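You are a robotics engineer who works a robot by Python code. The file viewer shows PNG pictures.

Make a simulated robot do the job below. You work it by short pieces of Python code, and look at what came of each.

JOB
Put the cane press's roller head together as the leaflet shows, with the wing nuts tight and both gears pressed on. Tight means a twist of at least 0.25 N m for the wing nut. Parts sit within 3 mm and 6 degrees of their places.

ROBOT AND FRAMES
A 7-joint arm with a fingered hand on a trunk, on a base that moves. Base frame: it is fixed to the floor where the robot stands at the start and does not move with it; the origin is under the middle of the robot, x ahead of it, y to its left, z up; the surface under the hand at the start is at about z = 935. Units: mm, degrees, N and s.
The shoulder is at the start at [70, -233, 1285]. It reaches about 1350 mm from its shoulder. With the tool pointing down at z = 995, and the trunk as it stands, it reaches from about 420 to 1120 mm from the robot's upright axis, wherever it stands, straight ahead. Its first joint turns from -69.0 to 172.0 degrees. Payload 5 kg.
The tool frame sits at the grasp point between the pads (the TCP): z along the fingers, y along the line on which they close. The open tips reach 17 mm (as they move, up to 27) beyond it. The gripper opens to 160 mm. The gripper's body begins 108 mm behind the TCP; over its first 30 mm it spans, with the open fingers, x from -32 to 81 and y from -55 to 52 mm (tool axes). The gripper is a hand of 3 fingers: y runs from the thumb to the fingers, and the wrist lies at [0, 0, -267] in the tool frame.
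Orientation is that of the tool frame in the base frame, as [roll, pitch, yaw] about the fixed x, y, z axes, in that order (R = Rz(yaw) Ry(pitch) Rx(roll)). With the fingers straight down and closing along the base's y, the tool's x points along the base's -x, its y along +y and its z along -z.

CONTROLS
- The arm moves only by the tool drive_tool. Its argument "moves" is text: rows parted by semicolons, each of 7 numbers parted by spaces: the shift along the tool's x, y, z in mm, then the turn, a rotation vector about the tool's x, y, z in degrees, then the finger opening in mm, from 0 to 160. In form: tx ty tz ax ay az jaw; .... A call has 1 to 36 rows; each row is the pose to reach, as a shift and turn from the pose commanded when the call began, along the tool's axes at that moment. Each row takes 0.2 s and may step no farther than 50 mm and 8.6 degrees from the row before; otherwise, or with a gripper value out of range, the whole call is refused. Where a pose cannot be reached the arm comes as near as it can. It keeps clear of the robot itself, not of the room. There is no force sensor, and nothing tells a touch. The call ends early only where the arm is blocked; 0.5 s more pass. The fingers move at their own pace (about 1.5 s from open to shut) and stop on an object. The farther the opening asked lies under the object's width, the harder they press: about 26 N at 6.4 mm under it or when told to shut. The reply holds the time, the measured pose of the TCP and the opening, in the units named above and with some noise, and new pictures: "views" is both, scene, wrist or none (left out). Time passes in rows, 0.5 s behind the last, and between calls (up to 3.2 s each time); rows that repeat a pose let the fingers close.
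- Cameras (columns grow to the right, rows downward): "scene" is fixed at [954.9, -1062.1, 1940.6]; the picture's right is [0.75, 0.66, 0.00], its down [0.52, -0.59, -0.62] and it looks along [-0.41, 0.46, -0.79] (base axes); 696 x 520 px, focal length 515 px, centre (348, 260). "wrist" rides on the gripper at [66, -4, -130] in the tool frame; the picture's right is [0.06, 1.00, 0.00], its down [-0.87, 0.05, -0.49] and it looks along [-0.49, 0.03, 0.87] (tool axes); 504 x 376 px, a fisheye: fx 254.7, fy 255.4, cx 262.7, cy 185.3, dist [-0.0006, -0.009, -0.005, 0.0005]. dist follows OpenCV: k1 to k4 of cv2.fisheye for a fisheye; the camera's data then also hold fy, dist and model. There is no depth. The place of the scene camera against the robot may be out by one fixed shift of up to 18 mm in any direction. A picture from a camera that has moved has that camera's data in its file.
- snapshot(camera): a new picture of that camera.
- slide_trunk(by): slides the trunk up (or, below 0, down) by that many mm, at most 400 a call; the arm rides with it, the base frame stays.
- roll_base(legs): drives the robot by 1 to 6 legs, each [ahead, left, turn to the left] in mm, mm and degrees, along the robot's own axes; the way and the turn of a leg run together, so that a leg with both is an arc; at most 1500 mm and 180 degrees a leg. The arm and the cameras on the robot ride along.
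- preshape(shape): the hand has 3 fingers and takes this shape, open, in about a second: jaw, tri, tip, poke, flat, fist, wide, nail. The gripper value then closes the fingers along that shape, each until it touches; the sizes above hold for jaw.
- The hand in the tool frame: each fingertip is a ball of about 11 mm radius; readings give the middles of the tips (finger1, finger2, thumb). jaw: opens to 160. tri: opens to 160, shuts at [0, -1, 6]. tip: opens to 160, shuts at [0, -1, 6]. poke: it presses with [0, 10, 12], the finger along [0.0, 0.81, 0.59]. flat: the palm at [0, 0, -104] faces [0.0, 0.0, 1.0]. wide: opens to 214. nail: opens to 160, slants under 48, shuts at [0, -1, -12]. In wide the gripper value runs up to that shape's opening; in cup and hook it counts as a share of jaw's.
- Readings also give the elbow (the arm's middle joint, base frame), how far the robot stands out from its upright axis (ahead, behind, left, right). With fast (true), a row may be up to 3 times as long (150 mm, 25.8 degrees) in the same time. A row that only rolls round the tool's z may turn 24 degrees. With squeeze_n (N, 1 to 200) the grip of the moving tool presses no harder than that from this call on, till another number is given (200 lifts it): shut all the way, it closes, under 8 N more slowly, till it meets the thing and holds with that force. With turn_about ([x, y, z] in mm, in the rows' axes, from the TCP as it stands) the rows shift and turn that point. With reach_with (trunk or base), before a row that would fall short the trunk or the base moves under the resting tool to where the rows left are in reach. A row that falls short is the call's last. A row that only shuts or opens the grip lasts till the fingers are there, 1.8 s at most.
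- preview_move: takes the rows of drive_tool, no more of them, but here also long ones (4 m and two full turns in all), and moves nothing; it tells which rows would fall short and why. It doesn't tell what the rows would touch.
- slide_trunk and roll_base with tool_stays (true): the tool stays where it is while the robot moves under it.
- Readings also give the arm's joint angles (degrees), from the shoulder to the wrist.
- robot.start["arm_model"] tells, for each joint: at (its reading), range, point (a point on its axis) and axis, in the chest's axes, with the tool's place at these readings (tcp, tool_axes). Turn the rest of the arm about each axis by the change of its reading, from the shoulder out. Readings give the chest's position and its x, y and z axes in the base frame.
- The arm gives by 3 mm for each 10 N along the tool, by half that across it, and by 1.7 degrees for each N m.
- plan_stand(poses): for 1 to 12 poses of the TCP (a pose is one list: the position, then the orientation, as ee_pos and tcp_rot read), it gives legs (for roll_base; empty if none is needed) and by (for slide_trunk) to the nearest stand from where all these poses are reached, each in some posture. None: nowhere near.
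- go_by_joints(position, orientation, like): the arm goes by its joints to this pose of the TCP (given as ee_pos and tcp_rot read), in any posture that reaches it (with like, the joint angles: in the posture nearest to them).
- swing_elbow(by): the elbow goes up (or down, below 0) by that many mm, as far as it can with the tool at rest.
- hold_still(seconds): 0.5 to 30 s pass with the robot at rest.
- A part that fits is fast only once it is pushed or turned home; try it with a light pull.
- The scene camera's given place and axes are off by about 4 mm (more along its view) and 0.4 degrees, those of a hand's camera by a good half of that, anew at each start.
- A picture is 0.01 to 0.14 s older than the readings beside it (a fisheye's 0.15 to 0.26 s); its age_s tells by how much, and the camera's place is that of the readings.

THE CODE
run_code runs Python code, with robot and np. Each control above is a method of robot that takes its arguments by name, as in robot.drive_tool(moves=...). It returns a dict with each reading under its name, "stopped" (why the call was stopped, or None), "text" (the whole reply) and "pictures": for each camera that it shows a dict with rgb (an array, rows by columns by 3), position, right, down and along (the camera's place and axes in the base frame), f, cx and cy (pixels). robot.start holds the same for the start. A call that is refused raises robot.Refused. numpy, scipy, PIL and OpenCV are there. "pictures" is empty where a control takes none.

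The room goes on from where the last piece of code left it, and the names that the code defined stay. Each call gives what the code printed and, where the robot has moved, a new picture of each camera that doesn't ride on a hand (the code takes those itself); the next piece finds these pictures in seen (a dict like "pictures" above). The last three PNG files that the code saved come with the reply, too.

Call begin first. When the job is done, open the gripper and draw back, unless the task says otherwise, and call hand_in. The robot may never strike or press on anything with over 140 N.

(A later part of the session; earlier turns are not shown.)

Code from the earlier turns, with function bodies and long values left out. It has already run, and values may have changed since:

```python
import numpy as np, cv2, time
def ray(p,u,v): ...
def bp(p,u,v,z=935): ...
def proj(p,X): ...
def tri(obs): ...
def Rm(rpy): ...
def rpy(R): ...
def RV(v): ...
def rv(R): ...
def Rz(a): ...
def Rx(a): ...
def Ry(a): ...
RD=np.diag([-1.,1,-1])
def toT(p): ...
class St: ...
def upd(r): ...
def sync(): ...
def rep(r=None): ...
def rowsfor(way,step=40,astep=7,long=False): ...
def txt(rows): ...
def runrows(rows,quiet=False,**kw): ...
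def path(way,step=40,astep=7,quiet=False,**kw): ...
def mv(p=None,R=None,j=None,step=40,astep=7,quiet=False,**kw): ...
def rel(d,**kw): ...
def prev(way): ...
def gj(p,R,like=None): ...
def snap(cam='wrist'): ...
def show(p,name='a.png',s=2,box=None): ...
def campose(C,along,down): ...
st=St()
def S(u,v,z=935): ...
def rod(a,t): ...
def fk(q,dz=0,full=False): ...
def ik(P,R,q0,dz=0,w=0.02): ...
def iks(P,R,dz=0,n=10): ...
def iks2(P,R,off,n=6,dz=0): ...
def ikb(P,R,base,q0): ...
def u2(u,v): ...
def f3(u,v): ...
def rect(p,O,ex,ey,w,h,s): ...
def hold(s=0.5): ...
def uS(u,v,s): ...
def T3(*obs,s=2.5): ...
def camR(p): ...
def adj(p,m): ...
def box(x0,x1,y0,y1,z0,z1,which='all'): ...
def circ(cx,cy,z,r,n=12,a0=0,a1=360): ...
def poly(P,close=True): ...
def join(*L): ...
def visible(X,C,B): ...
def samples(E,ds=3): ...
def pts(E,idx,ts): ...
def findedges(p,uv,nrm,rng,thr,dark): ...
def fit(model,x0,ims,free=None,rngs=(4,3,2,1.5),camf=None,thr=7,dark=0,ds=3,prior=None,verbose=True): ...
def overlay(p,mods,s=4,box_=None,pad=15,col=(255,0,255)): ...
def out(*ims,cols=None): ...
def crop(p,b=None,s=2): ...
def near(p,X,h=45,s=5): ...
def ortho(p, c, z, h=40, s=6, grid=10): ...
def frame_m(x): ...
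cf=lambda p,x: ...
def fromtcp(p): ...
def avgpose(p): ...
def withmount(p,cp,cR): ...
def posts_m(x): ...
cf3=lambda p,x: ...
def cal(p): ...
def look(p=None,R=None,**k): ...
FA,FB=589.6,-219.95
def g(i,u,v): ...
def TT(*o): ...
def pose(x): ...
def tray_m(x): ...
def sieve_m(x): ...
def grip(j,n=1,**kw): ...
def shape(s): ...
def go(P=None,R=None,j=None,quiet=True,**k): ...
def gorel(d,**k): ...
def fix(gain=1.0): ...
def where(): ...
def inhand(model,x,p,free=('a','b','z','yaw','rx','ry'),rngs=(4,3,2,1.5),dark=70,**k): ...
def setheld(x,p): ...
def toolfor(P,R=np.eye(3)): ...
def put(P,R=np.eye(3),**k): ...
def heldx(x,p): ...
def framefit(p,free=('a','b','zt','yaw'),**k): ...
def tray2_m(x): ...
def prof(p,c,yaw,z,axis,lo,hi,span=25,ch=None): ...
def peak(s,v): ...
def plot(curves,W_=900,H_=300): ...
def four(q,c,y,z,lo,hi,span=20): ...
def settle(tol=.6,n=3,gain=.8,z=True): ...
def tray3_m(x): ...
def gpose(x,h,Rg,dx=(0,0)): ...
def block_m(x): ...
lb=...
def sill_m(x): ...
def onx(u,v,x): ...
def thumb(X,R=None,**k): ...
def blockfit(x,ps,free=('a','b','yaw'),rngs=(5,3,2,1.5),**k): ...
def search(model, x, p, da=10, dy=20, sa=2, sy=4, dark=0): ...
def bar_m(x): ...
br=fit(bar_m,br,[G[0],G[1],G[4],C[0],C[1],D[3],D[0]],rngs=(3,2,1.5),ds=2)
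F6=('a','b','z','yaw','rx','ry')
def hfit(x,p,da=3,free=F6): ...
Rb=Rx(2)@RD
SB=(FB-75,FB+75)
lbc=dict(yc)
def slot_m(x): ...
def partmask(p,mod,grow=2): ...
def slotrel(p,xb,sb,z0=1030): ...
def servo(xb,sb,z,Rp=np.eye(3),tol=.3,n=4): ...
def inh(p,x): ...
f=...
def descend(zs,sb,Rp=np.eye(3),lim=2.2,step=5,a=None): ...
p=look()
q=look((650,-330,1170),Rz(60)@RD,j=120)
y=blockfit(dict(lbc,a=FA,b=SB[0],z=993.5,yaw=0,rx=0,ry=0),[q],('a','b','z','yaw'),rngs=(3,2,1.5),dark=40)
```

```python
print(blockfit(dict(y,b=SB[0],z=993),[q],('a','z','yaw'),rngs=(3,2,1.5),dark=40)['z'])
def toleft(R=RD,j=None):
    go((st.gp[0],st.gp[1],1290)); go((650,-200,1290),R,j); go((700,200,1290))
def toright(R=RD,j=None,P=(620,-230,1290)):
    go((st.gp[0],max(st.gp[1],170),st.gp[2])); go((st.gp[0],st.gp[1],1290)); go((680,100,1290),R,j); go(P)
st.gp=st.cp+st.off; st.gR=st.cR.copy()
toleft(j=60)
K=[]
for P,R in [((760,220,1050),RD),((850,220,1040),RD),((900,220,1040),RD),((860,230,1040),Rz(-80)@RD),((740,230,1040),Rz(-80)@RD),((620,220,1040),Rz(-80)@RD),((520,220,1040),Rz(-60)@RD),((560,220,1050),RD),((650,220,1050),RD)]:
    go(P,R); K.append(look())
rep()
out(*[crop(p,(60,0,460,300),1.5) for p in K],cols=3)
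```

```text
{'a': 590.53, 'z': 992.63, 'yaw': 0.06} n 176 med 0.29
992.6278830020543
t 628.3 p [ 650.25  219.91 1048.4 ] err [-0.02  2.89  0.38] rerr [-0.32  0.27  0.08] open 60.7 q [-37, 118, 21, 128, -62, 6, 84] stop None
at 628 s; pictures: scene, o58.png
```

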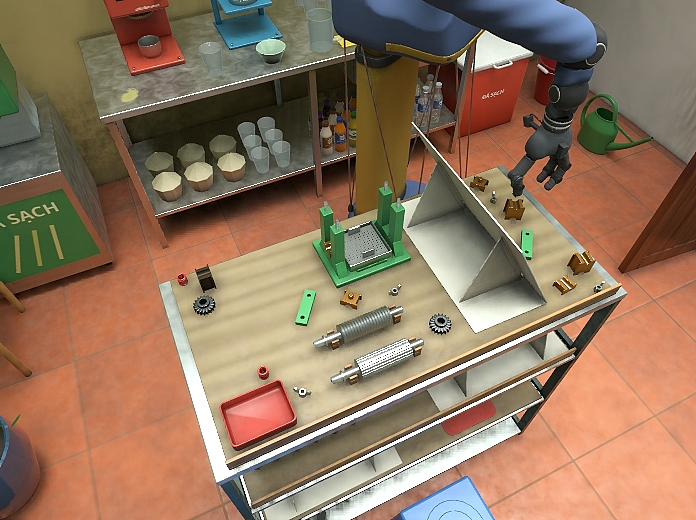

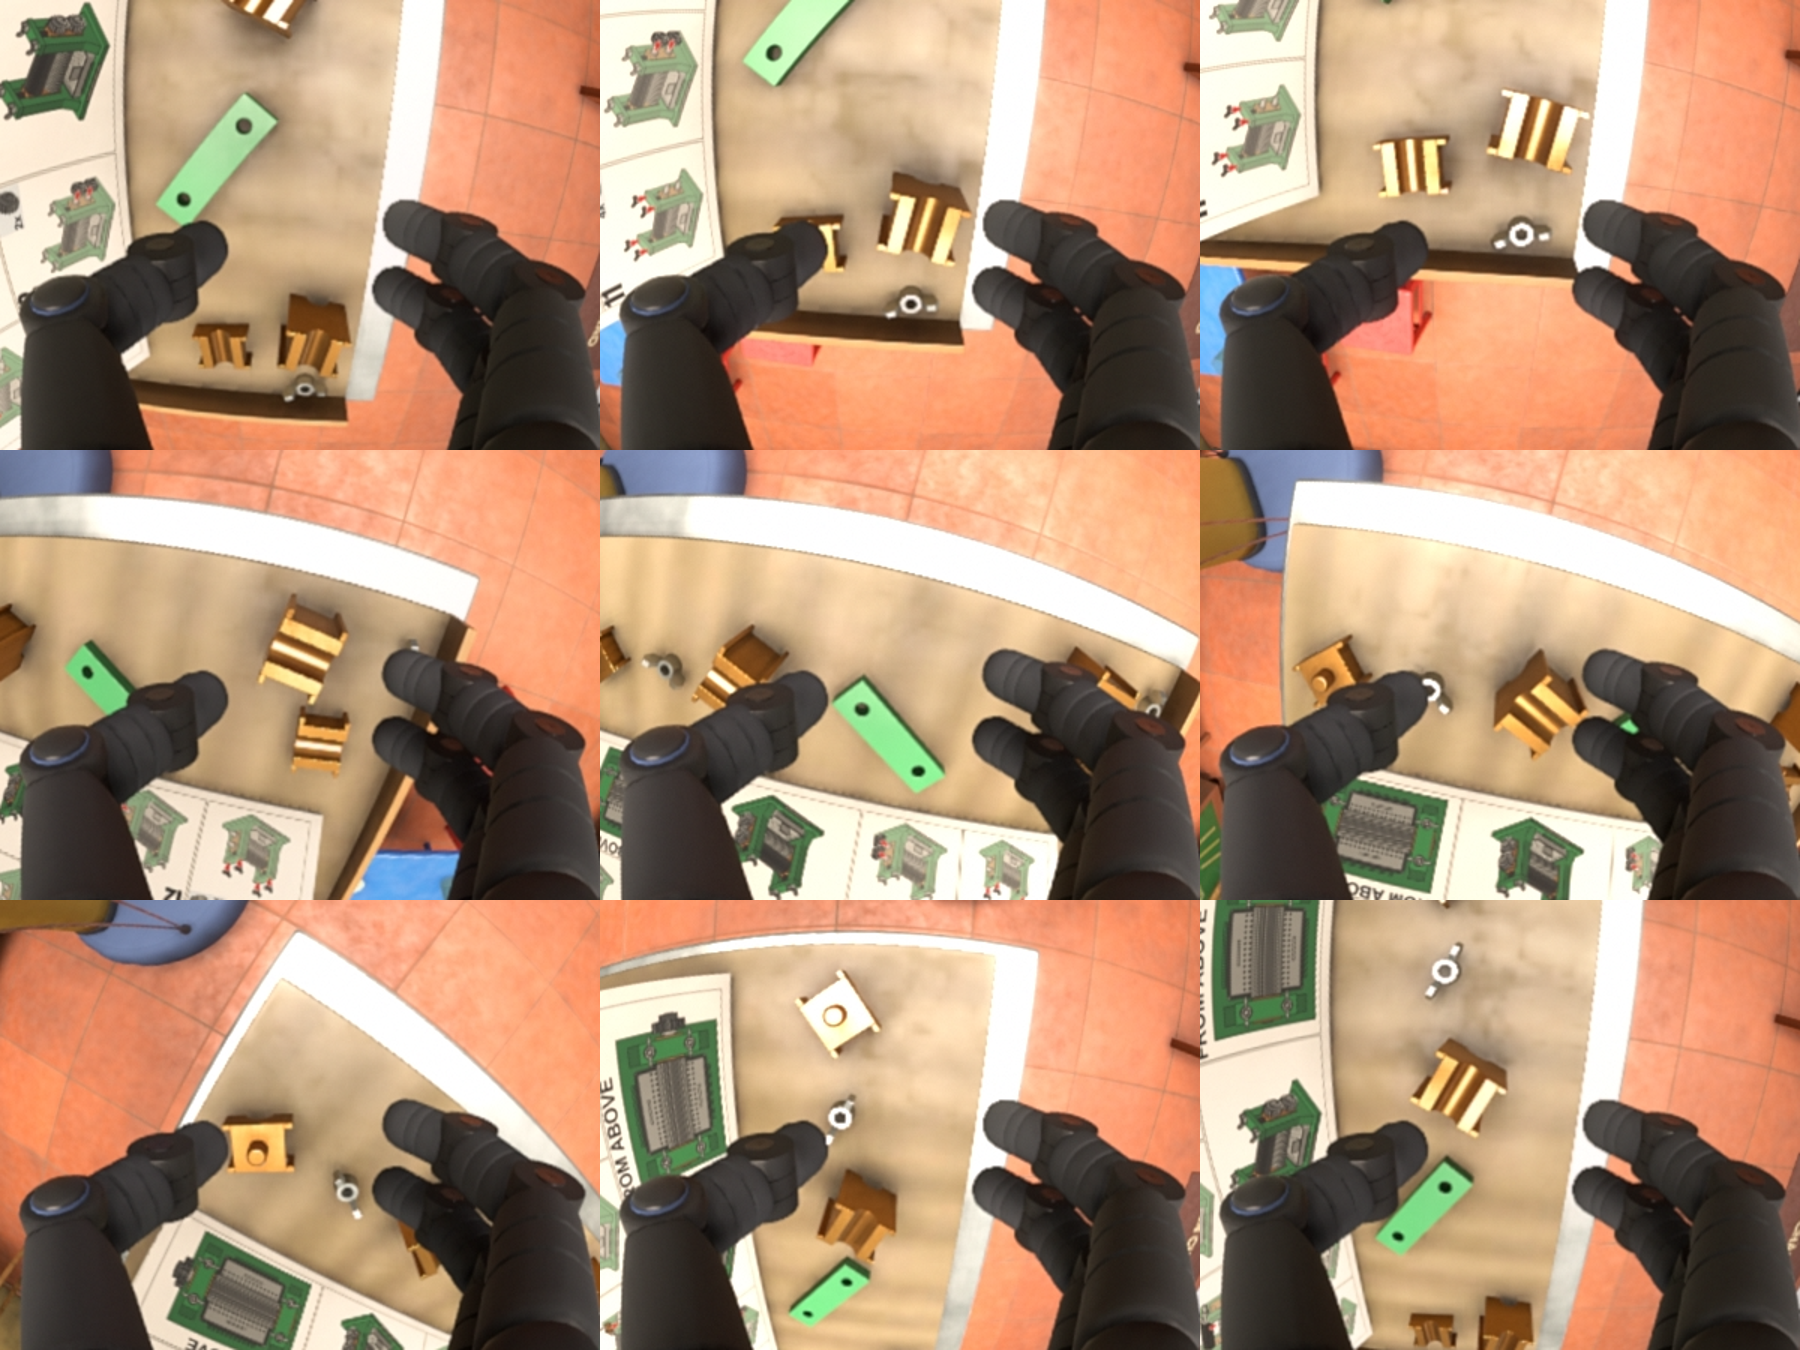

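```python
def k(i,u,v): return (K[i],60+(u-600*(i%3)+.5)/1.5-.5,(v-450*(i//3)+.5)/1.5-.5)
c=bp(*k(2,1413,168),961); lb2=blockfit(search(block_m,dict(lb,a=c[0],b=c[1],yaw=95),K[2],4,16,1,2),[K[0],K[2],K[3]],('a','b','z','yaw'),rngs=(3,2,1.5),dark=60)
c=TT(k(2,1540,131),k(3,297,658)); 
mb1=dict(lb,kind='mid',a=c[0],b=c[1],h=42,yaw=80); mb1=blockfit(search(block_m,mb1,K[2],4,16,1,2),[K[0],K[1],K[2],K[3]],('a','b','z','yaw','h','w','l','f','g','r'),rngs=(4,3,2,1.5),dark=50)
c=bp(*k(8,1456,1094),944+mb1['h']); mb2=dict(mb1,a=c[0],b=c[1],yaw=60); mb2=blockfit(search(block_m,mb2,K[8],4,20,1,2),[K[5],K[7],K[8]],('a','b','z','yaw','h'),rngs=(3,2,1.5),dark=50)
c=bp(*k(7,836,1014),961); tb1=dict(lb,kind='top',ph=8,pr=5.5,a=c[0],b=c[1],yaw=45); tb1=blockfit(search(block_m,tb1,K[7],4,44,1,4),[K[5],K[6],K[7]],('a','b','z','yaw','h','ph','pr'),rngs=(3,2,1.5),dark=60)
h1=bp(*k(0,244,126),954);h2=bp(*k(0,184,199),954)
br2=dict(br,a=(h1[0]+h2[0])/2,b=(h1[1]+h2[1])/2,yaw=np.degrees(np.arctan2(h2[1]-h1[1],h2[0]-h1[0])))
br2=fit(bar_m,br2,[K[0],K[4],K[7],K[8]],('a','b','z','yaw','h'),rngs=(3,2,1.5),ds=2,dark=50)
n1=TT(k(7,840,1117),k(8,1444,971),k(6,347,1192)); n2=TT(k(2,1521,235),k(1,911,303),k(0,305,388))
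out(overlay(K[0],[block_m(lb2)],7),overlay(K[0],[block_m(mb1)],7),overlay(K[7],[block_m(mb2)],7),overlay(K[6],[block_m(tb1)],7),overlay(K[7],[block_m(tb1)],7),near(K[6],n1,30,8),cols=3)
```

```text
{'a': 885.43, 'b': 165.66, 'z': 942.32, 'yaw': 94.74} n 670 med 0.37
[855.88 233.61 991.53] [[0.0, -0.0], [0.0, 0.0]]
{'a': 857.8, 'b': 232.87, 'z': 942.29, 'yaw': 79.58, 'h': 44.98, 'w': 16.0, 'l': 15.9, 'f': 20.89, 'g': 12.65, 'r': 8.34} n 1214 med 0.3
{'a': 644.78, 'b': 194.22, 'z': 943.75, 'yaw': 61.91, 'h': 44.34} n 863 med 0.49
{'a': 513.96, 'b': 178.43, 'z': 942.37, 'yaw': 34.93, 'h': 17.33, 'ph': 10.67, 'pr': 4.95} n 597 med 0.33
{'a': 743.94, 'b': 163.62, 'z': 945.0, 'yaw': -39.11, 'h': 10.38} n 725 med 0.23
[579.28 181.03 954.66] [[0.6, 0.0], [-1.0, -0.2], [0.3, -0.2]]
[925.58 232.34 951.84] [[0.1, -0.1], [-0.4, 0.2], [0.3, -0.1]]
at 628 s; pictures: o59.png
```

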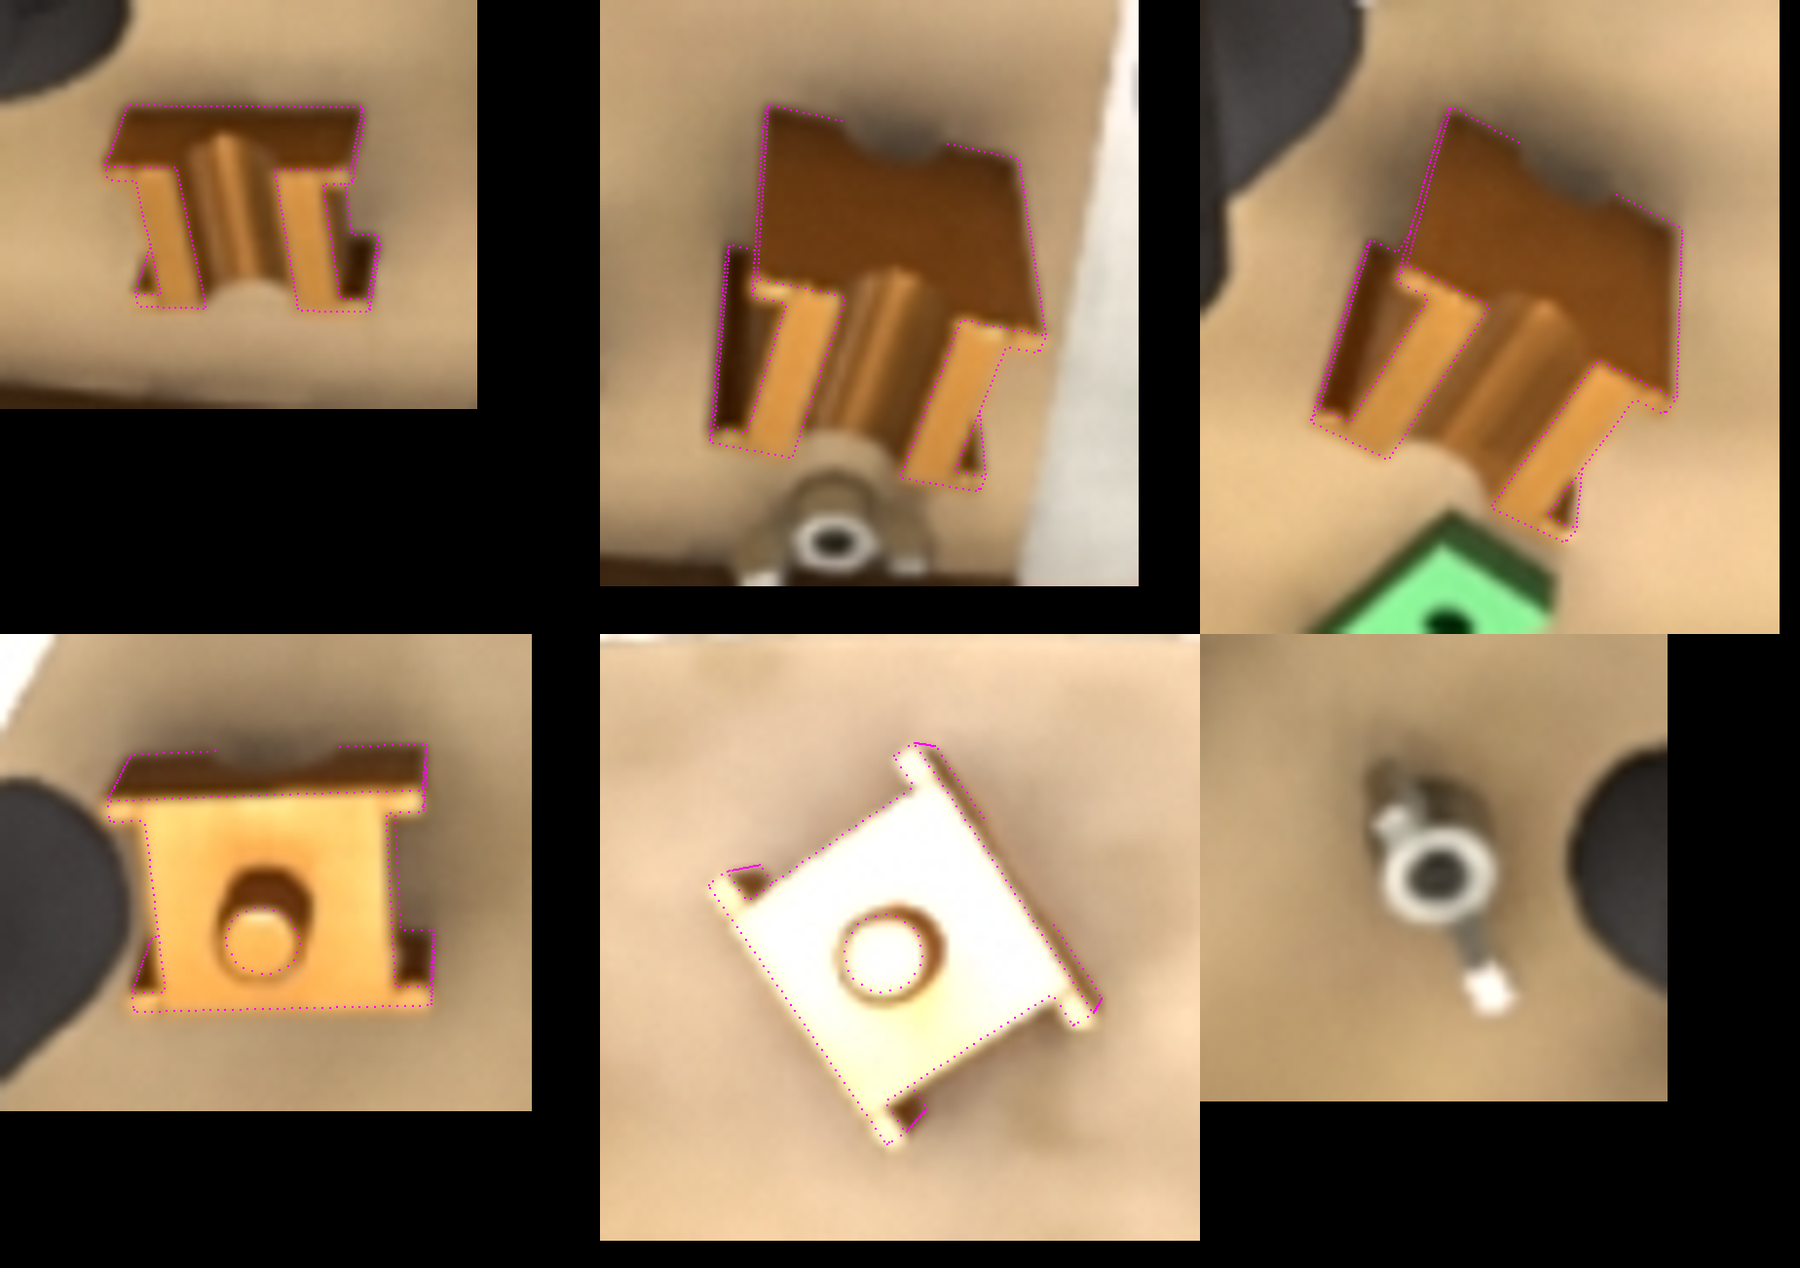

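```python
Rp=Rz(94.7)@Rx(15)@RD
go((760,230,1100),Rz(45)@RD); go((790,200,1100),Rz(94.7)@RD,160); thumb((885.4,165.7,1040),Rp); thumb((883,165.5,982),step=15); p=settle(); print(st.r['fingertips'])
y=blockfit(lb2,p,rngs=(3,2,1.5),dark=60)
for z in (971,967.5,965,963.5):
    thumb((y['a']-3,y['b'],z),step=4); p=where()
    if abs(rv(p['T'][1]@st.gR.T)[1])>.45 and p['T'][0][2]-st.gp[2]>.8: break
out(crop(p,None,2))
```

```text
settled 2 at [ 795.18  158.26 1011.86] dev [-1.75  0.34  0.7 ] rdev [-0.11  0.04 -0.12] off [-0.97  1.55  0.4 ] open 159.1
[[14.7, 91.1, 6.3], [-15.4, 89.6, 5.9], [-0.2, -92.0, 4.3]]
{'a': 885.23, 'b': 166.39, 'yaw': 94.31} n 145 med 0.34
at [795.72 159.1  999.85] dev [-0.44  0.29 -0.3 ] rdev [-0.12  0.05 -0.19] open 159.0 q [-49, 129, 13, 97, -53, 32, -30]
at [796.34 159.46 997.16] dev [0.17 0.65 0.51] rdev [-0.05 -0.17 -0.21] open 159.1 q [-49, 128, 13, 97, -53, 32, -30]
at [795.9  159.59 995.16] dev [-0.26  0.78  1.  ] rdev [-0.06 -0.43 -0.35] open 157.8 q [-49, 128, 13, 98, -53, 31, -29]
at [796.1  160.03 994.57] dev [-0.06  1.22  1.91] rdev [-0.12 -0.59 -0.4 ] open 158.8 q [-49, 128, 13, 98, -53, 31, -29]
at 641 s; pictures: scene, o60.png
```

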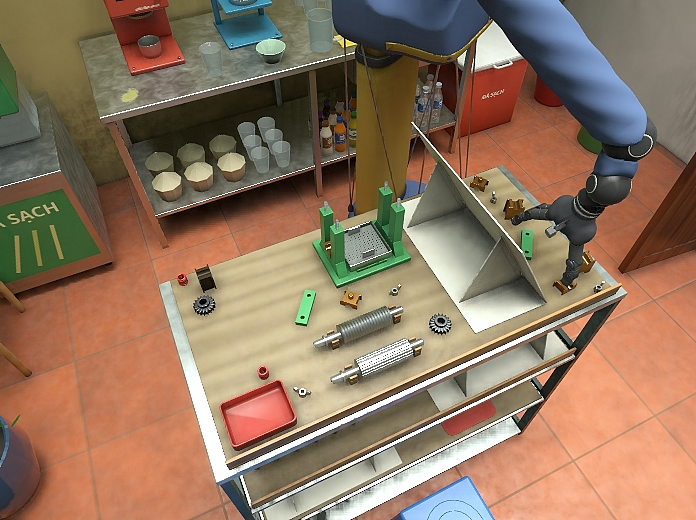

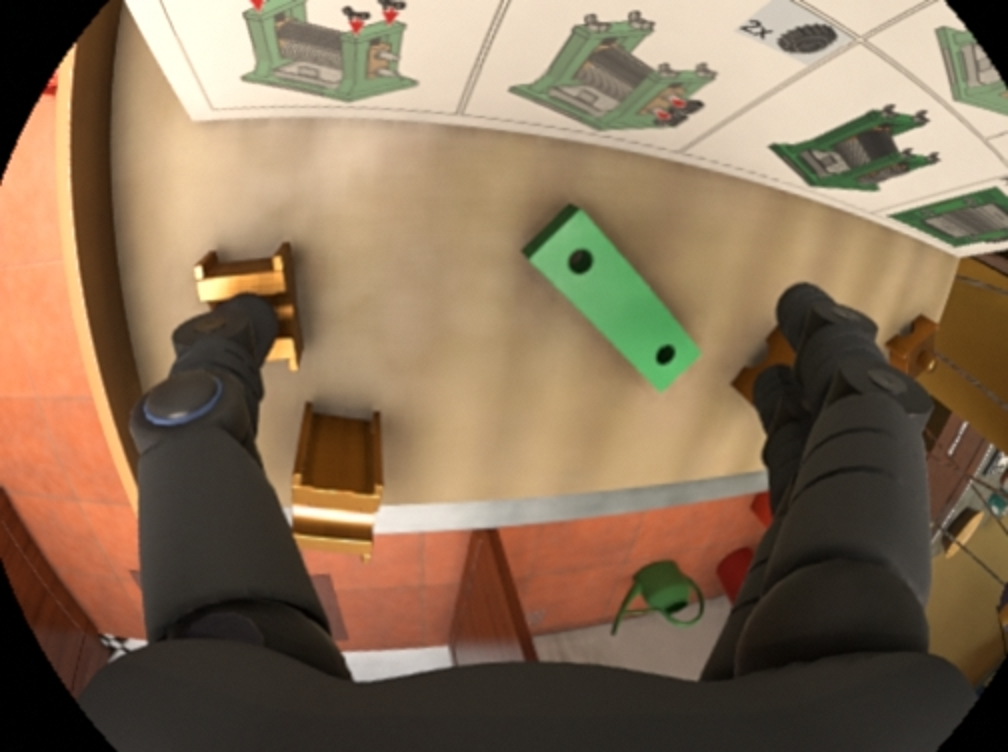

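```python
thumb((850,167,963.8),step=5); p=where(); a1=near(p,(855,167,955),50,6)
thumb((815,170,963.8),step=5); p=where(); a2=near(p,(820,170,955),50,6)
out(a1,a2)
```

```text
at [765.13 160.9  993.96] dev [1.19 1.48 1.01] rdev [ 0.07 -0.6  -0.15] open 158.3 q [-47, 127, 13, 102, -53, 28, -27]
at [728.96 163.33 994.29] dev [0.03 0.91 1.33] rdev [-0.09 -0.57 -0.17] open 157.8 q [-45, 125, 13, 107, -54, 25, -25]
at 646 s; pictures: scene, o61.png
```

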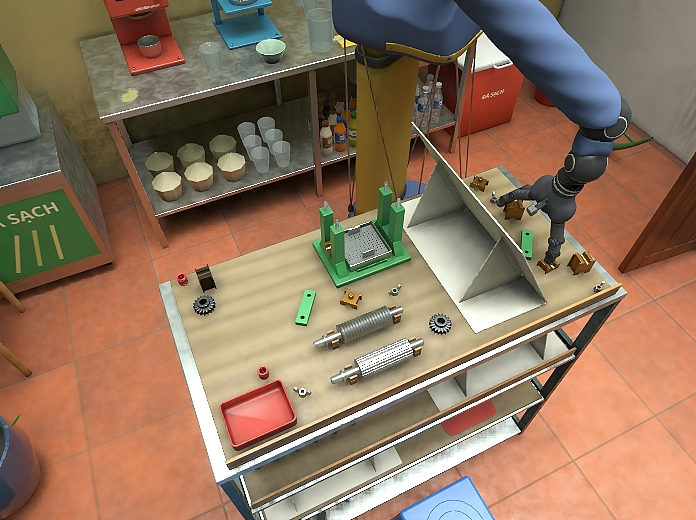

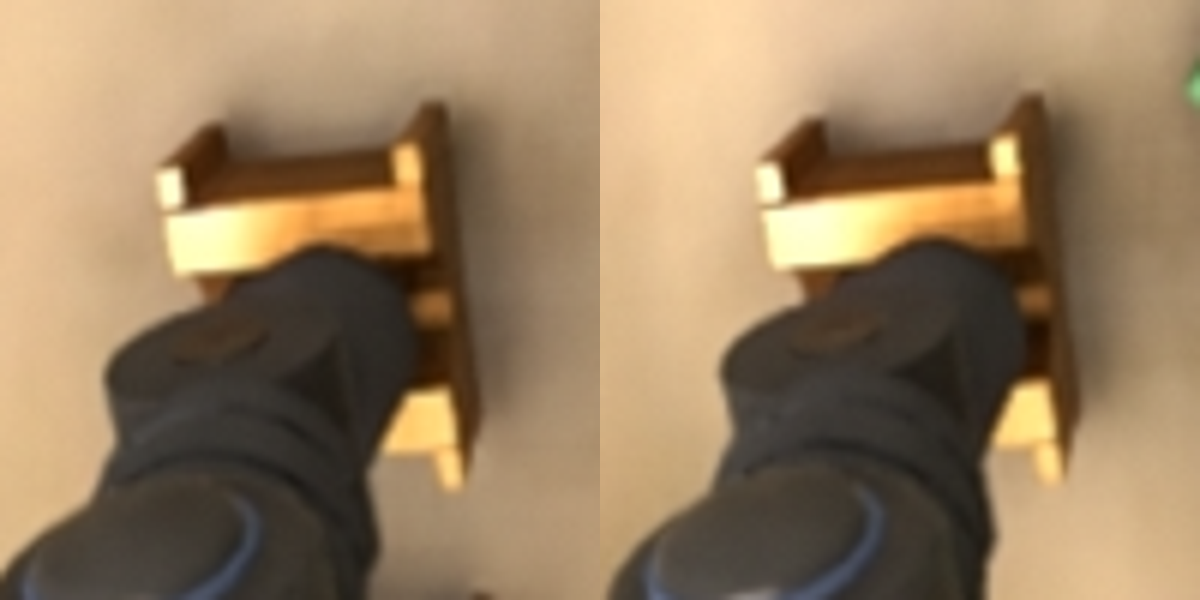

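```python
thumb((798,183,963.8),step=5); p=where(); gorel([0,0,40],step=8)
go((790,200,1060),Rz(94.7)@RD); shape('nail'); go((803,190,1060),Rz(4)@RD,47); go((803,185,1005),step=20); p=look()
y=blockfit(search(block_m,dict(lb2,a=803,b=183,z=943),p,8,20,1,2),p,rngs=(3,2,1.5),dark=50); lb2=dict(y)
out(overlay(p,[block_m(y)],3,(0,0,504,376)))
```

```text
at [712.28 176.56 993.36] dev [0.35 1.14 0.4 ] rdev [-0.11 -0.63 -0.32] open 159.2 q [-45, 125, 13, 110, -54, 24, -22]
nail 158.5 [[14.7, 91.1, 6.3], [-15.4, 89.6, 5.9], [-0.3, -91.7, 4.5]]
{'a': 802.66, 'b': 182.38, 'yaw': 93.25} n 201 med 0.18
at 656 s; pictures: scene, o62.png
```

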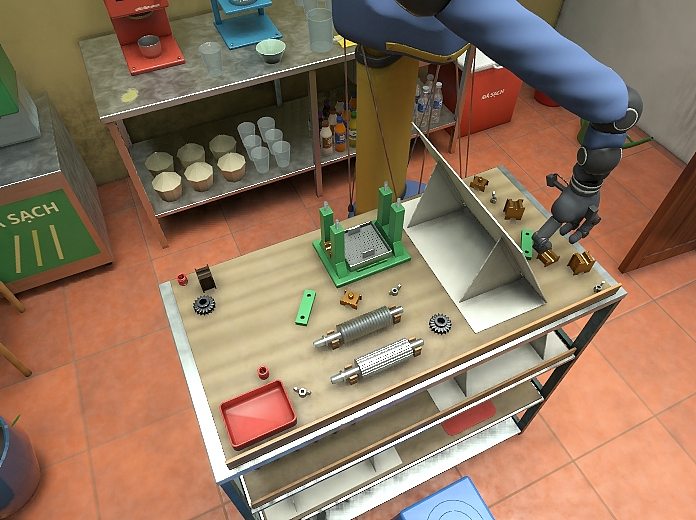

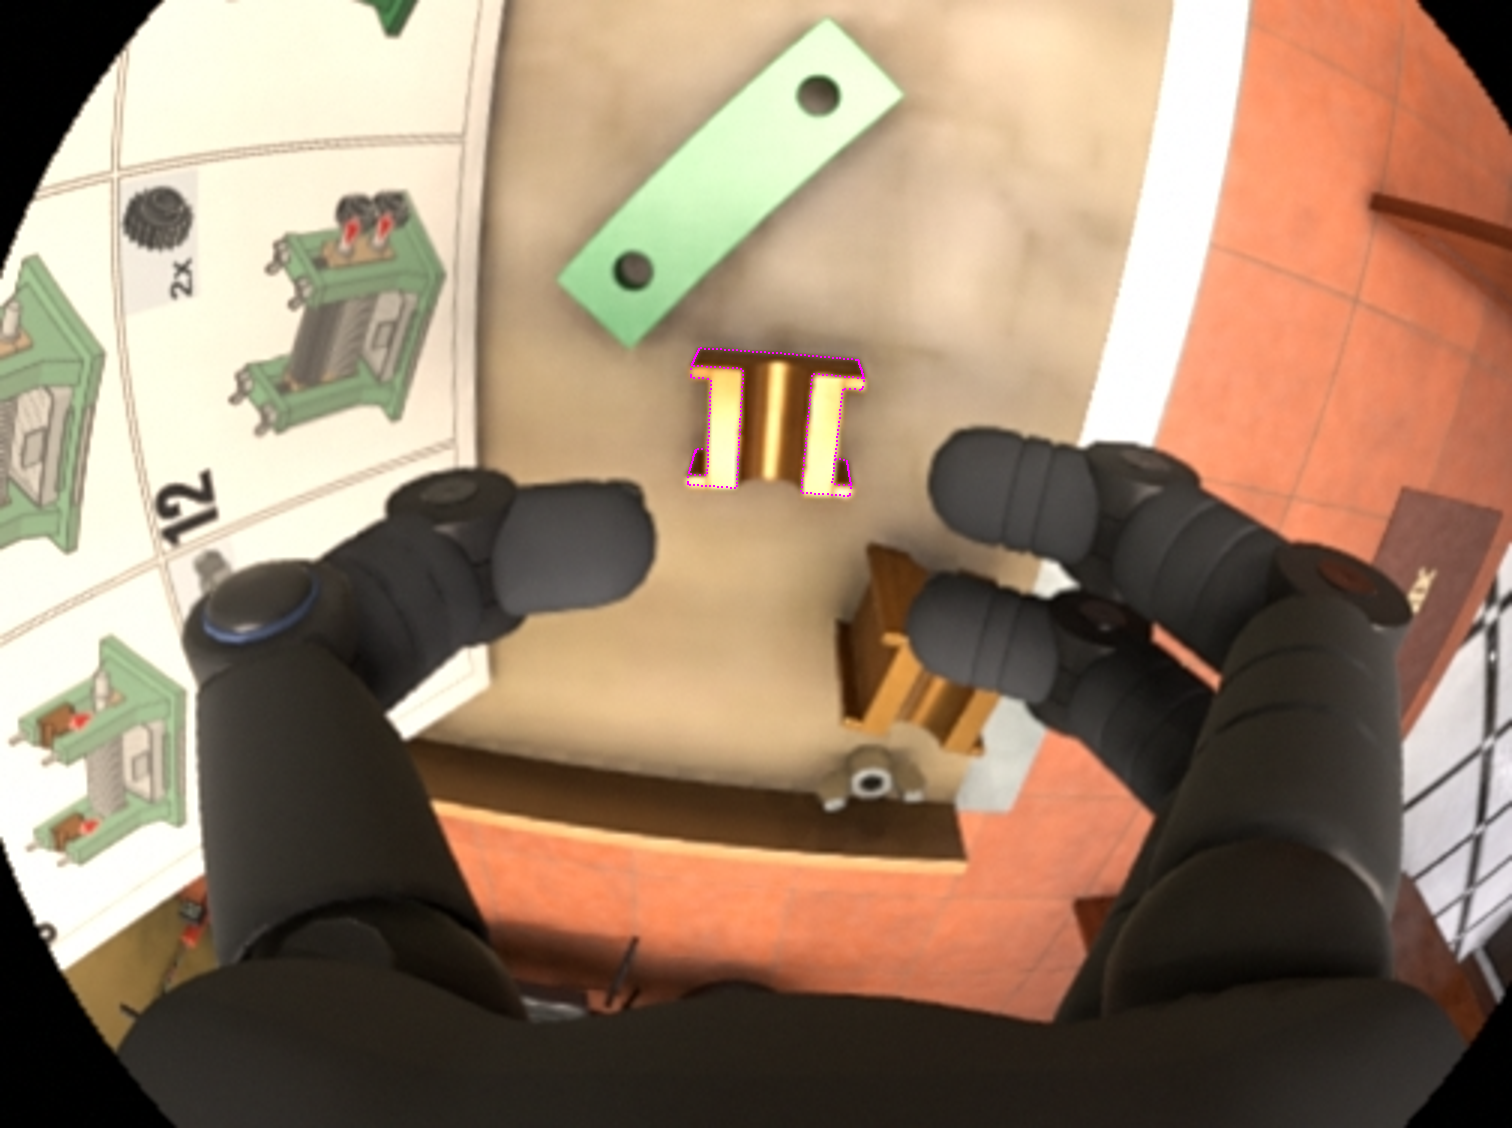

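```python
def align(x,want,free=('a','b','yaw'),tol=.5,n=3,model=None,fitf=None):
    # move the tool sideways until the part sits at 'want' (tool x,y)
    for i in range(n):
        p=look(); y=(fitf or blockfit)(x,p,free,rngs=(3,2,1.5),dark=50,verbose=False); tt,tR=p['T']
        v=tR.T@(pose(y)[1]-tt); d=tR@np.array([v[0]-want[0],v[1]-want[1],0]); print('part in tool',v,'dz',round(tt[2]-st.gp[2],2))
        if np.abs(d[:2]).max()<tol or i==n-1: break
        st.off[:2]-=.9*d[:2]; go()
    return p,y
Rt=Rz(lb2['yaw']-90); P=np.array([lb2['a'],lb2['b'],941.8])+Rt@[0,1.5,0]
go(P+[0,0,24],Rt@RD,step=10); settle(1); align(lb2,(0,-1.5)); go(P+[0,0,5],step=5); p,y=align(lb2,(0,-1.5))
for i in range(5):
    gorel([0,0,-1.5 if i else -3]); p=where()
    if p['T'][0][2]-st.gp[2]>1.3: break
grip(0,squeeze_n=10); hold(1.0); p0=where()
gorel([0,0,8],step=3); p1=where(); y=hfit(dict(lb2,z=950),p1); setheld(dict(y,rx=0,ry=0),p1)
out(overlay(p1,[block_m(y)],8,pad=20))
```

```text
settled 2 at [801.99 182.65 966.03] dev [-0.59 -1.23  0.23] rdev [ 0.17 -0.08 -0.01] off [-1.38  3.18  0.61] open 48.2
part in tool [-0.49 -0.2  23.03] dz 0.23
part in tool [ 0.61 -1.08 23.33] dz 0.54
part in tool [-0.39 -2.12 22.1 ] dz -0.7
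part in tool [ 0.03 -1.61  3.42] dz -0.38
at [801.68 184.76 943.37] dev [-0.9   0.88 -0.43] rdev [ 0.28 -0.05 -0.04] open 48.1 q [-54, 120, 23, 105, -52, 8, 66]
at [801.81 184.94 943.04] dev [-0.77  1.06  0.74] rdev [ 0.31  0.01 -0.03] open 48.2 q [-55, 120, 24, 105, -53, 8, 65]
at [802.07 185.56 942.85] dev [-0.51  1.68  2.05] rdev [ 0.51 -0.06  0.02] open 47.9 q [-55, 120, 24, 105, -52, 8, 65]
open 36.3 tips [[14.8, 27.6, -12.2], [-14.7, 27.1, -12.4], [-0.6, -30.1, -12.7]]
at [802.35 185.56 942.17] dev [-0.22  1.68  1.37] rdev [ 0.23 -0.06 -0.02] open 33.5 q [-55, 120, 24, 105, -53, 8, 66]
at [802.97 185.29 948.38] dev [ 0.39  1.41 -0.42] rdev [ 0.2  -0.08 -0.04] open 32.7 q [-54, 120, 24, 105, -53, 8, 66]
{'a': 801.52, 'b': 181.56, 'z': 949.99, 'yaw': 93.7, 'rx': 0.08, 'ry': 0.15} n 158 med 0.17
held at [ 1.65 -3.63 -1.62] [-179.9    -0.2    89.52]
at 670 s; pictures: scene, o63.png
```

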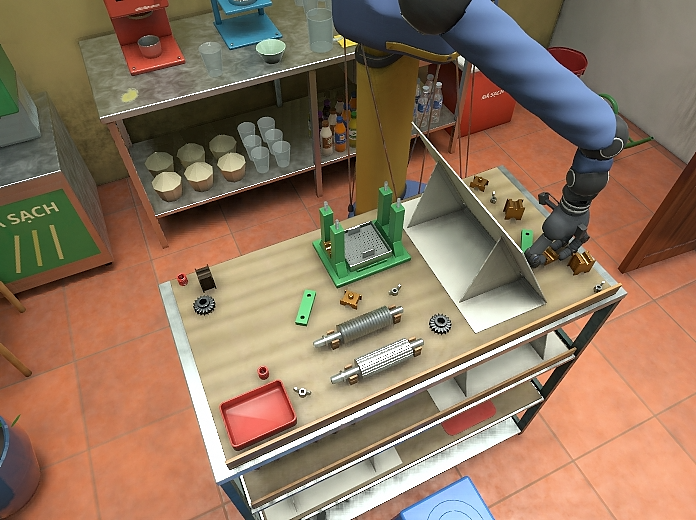

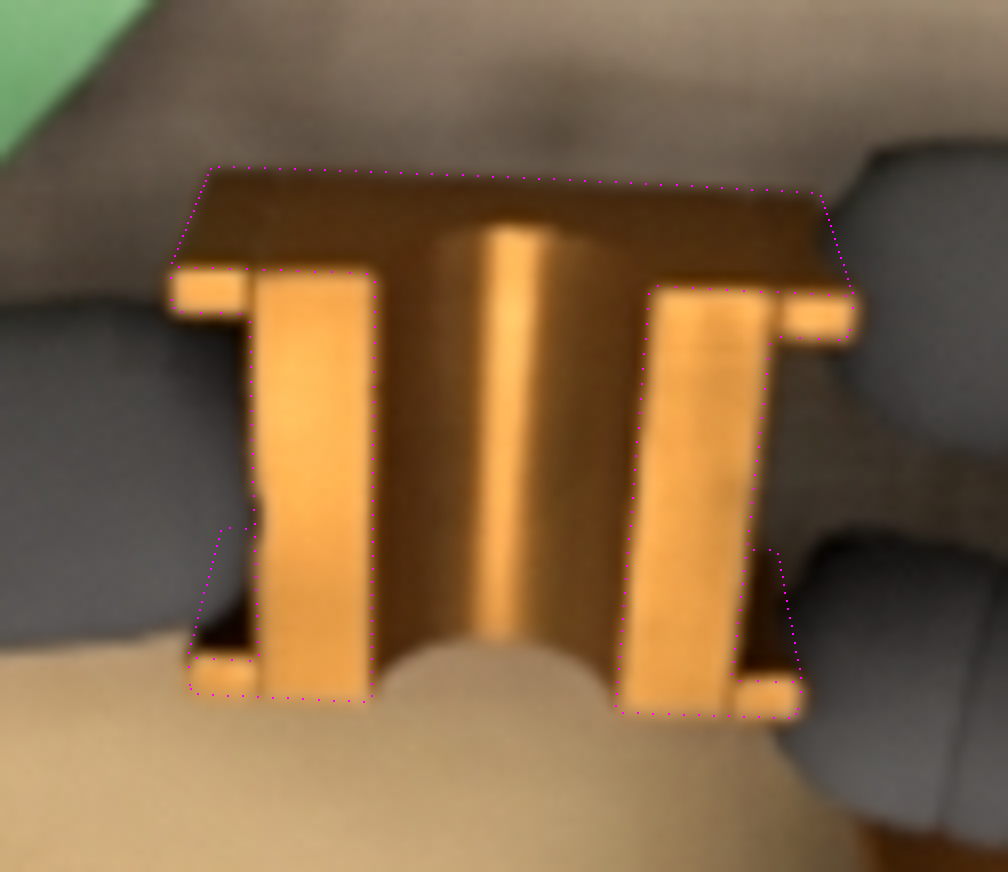

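```python
Rb_=Rz(br2['yaw']+180); cb=np.array([br2['a'],br2['b'],0])+Rz(br2['yaw'])@[4,0,0]
put((801.5,181.5,968),Rz(93.7),step=8); put((765,175,968),Rz(115),step=12); put(cb+[0,0,968],Rb_,step=12); put(cb+[0,0,959],Rb_,step=5); p=settle(.6)
y=hfit(heldx(lb2,p),p); yb=fit(bar_m,br2,[p],('a','b','yaw'),rngs=(3,2,1.5),dark=50); print(Rz(-yb['yaw'])@(pose(y)[1]-pose(yb)[1]))
put(cb+[0,0,954.5],Rb_,step=3); where(); grip(45); gorel([0,0,30],step=8); go((745,200,1040),Rz(20)@RD); shape('jaw')
lb2=dict(lbc,a=cb[0],b=cb[1],z=954.5,yaw=br2['yaw'],rx=0,ry=0)
P,R=gpose(lb2,5.5,Rb); go((745,200,1040),R,48); go(P+[0,0,30],step=15); p=settle(1)
y=blockfit(search(block_m,lb2,p,4,6,1,2),p,rngs=(2,1.5),dark=50); lb2=dict(y)
P,R=gpose(lb2,5.5,Rb); go(P,R,step=8); p,y=align(lb2,(0,-1.2)); print(p['T'][0]-st.gp)
out(overlay(p,[block_m(y)],5,pad=50))
```

```text
settled 2 at [744.63 165.81 956.78] dev [-0.67  1.12 -0.61] rdev [ 0.02  0.05 -0.02] off [-1.95  1.74  0.84] open 31.8
{'a': 746.1, 'b': 162.15, 'z': 957.59, 'yaw': 140.7, 'rx': 0.53, 'ry': -1.52} n 150 med 0.25
{'a': 742.43, 'b': 163.54, 'yaw': -38.51} n 47 med 0.29
[ 3.73  1.2  12.59]
at [745.71 166.61 954.76] dev [0.42 1.92 1.86] rdev [ 0.05 -0.   -0.04] open 32.0 q [-46, 118, 15, 113, -52, 5, 21]
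open 41.9 tips [[15.0, 29.8, -12.9], [-14.9, 30.1, -12.9], [0.5, -31.9, -13.9]]
jaw 157.3 [[16.0, 88.7, 6.0], [-14.9, 88.5, 6.0], [-0.2, -89.7, 5.0]]
settled 1 at [747.55 162.07 996.07] dev [0.13 0.51 0.25] rdev [ 0.08 -0.21 -0.2 ] off [-1.18  2.94  0.01] open 49.3
{'a': 747.91, 'b': 163.55, 'yaw': -39.35} n 204 med 0.19
part in tool [-0.18 -1.28 11.3 ] dz 0.01
[ 0.54 -0.13  0.01]
at 690 s; pictures: scene, o64.png
```

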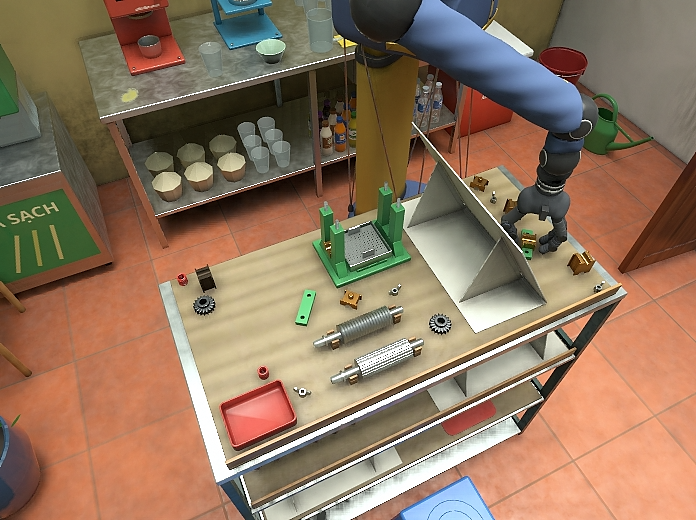

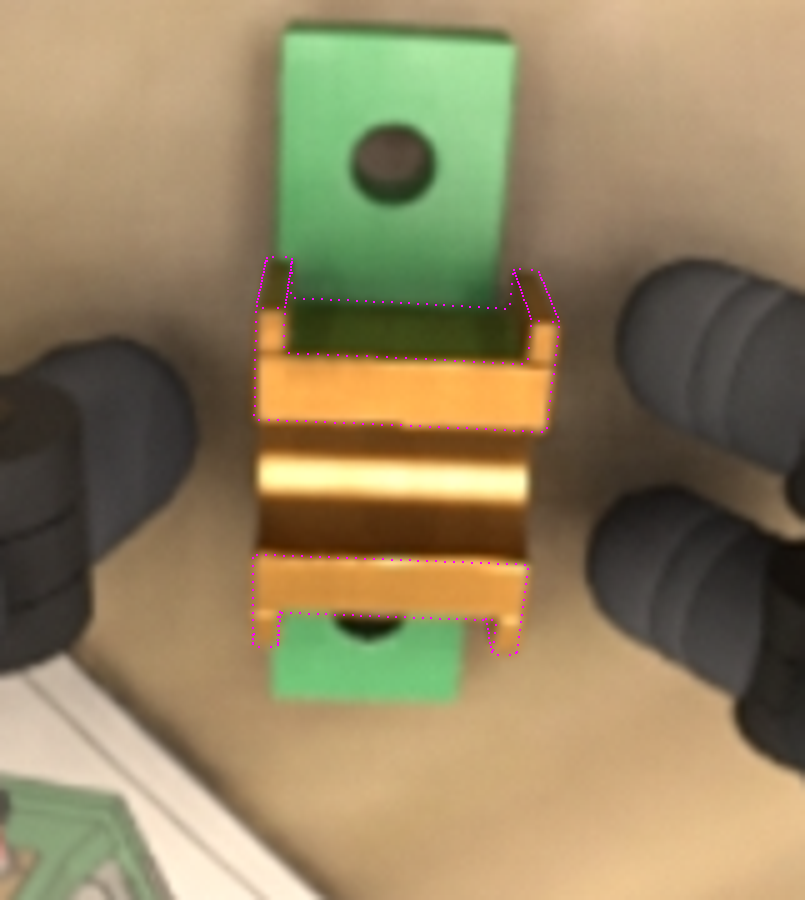

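```python
grip(0,squeeze_n=14); hold(1.0); p0=where()
gorel([0,0,8],step=3); p1=where(); y=hfit(dict(lb2,z=962.5),p1); setheld(y,p1)
hold(6); p2=where(); y2=hfit(heldx(lb2,p2),p2); setheld(y2,p2)
out(overlay(p1,[block_m(y)],5,pad=50),overlay(p2,[block_m(y2)],5,pad=50))
```

```text
open 27.3 tips [[14.5, 24.2, 6.1], [-14.6, 24.5, 6.1], [0.3, -26.0, 4.9]]
at [748.81 163.77 965.53] dev [ 0.52 -0.24 -0.29] rdev [-0.04 -0.05  0.04] open 27.1 q [-47, 112, 22, 114, -58, 2, 108]
at [748.32 163.49 974.8 ] dev [ 0.03 -0.52  0.97] rdev [-0.06 -0.07  0.1 ] open 27.1 q [-46, 112, 22, 114, -59, 3, 108]
{'a': 749.1, 'b': 163.44, 'z': 962.45, 'yaw': -38.89, 'rx': -0.2, 'ry': 0.09} n 201 med 0.19
held at [-0.62  0.03 12.35] [177.81  -0.2  179.64]
at [748.35 163.56 974.8 ] dev [ 0.06 -0.45  0.97] rdev [-0.06 -0.07  0.1 ] open 26.9 q [-46, 112, 22, 114, -59, 3, 108]
{'a': 749.02, 'b': 163.46, 'z': 962.49, 'yaw': -38.92, 'rx': -0.5, 'ry': 0.29} n 202 med 0.21
held at [-0.57 -0.08 12.31] [177.51  -0.4  179.68]
at 700 s; pictures: scene, o65.png
```

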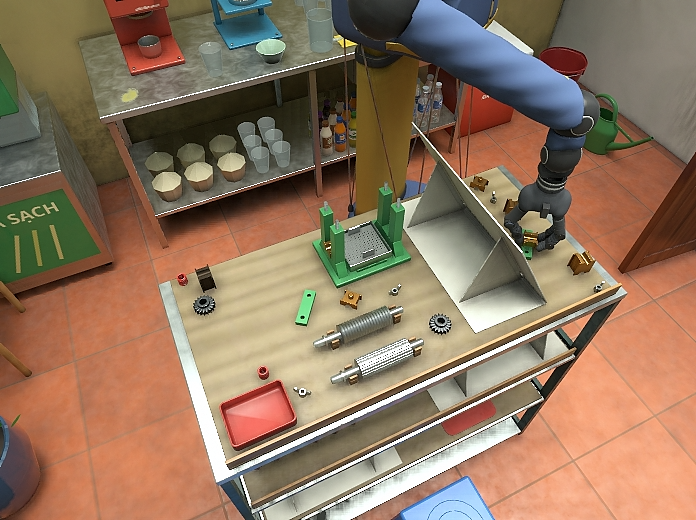

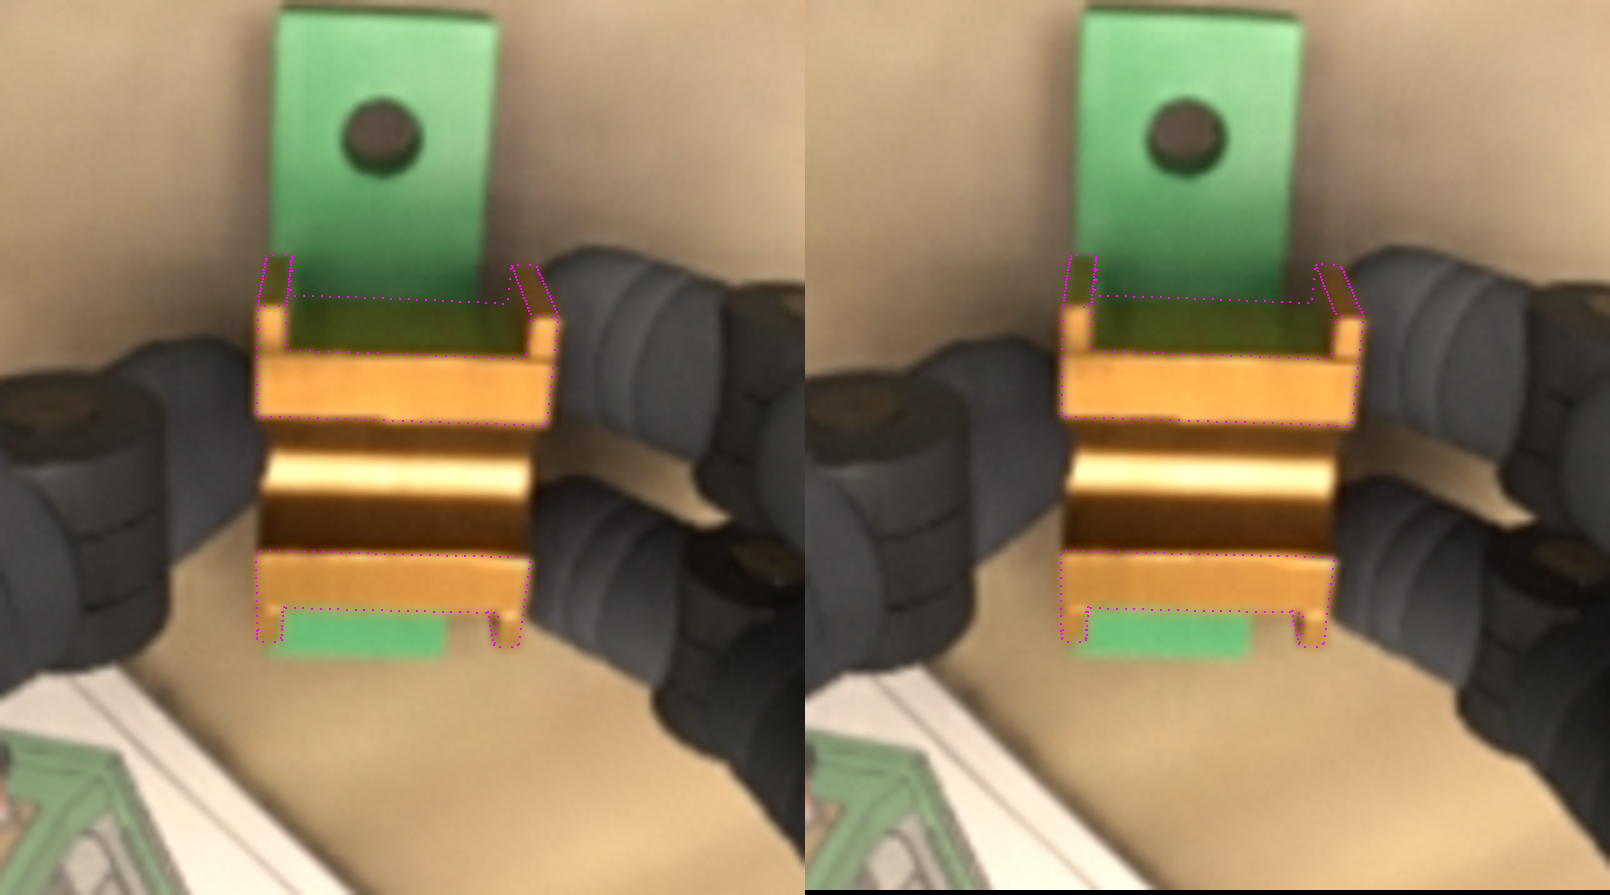

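```python
put((745,175,1100),Rz(-39),step=25); put((700,150,1265),Rz(0),step=25); put((FA,-180,1265),step=25); put((FA,-170,1145),step=25); put((FA,SB[1],1140),step=15); put((FA,SB[1],1112),step=10); p=settle(.8)
y=hfit(heldx(lb2,p),p); setheld(y,p)
p,y,f=servo(lb2,SB[1],1104)
out(overlay(p,[block_m(y),slot_m(f)],7,(200,80,340,230)),crop(p,None,2))
```

```text
settled 2 at [ 588.4  -146.29 1124.83] dev [-0.54 -0.89  0.53] rdev [-0.02 -0.13 -0.07] off [0.16 4.45 0.94] open 26.3
{'a': 589.48, 'b': -146.2, 'z': 1111.96, 'yaw': -0.58, 'rx': 0.41, 'ry': -1.02} n 206 med 0.22
held at [-0.96 -0.46 12.87] [ 177.93    0.51 -179.85]
rel [  -0.95   -0.62 1104.66] yaw 0.05 slot 589.55 -144.8 dev [-1.03 -0.46  0.65] [-0.04 -0.15 -0.05]
rel [   0.23   -0.23 1104.1 ] yaw 0.06 slot 589.71 -145.72 dev [ 0.31 -1.    0.1 ] [ 0.01 -0.13 -0.04]
at 717 s; pictures: scene, o66.png
```

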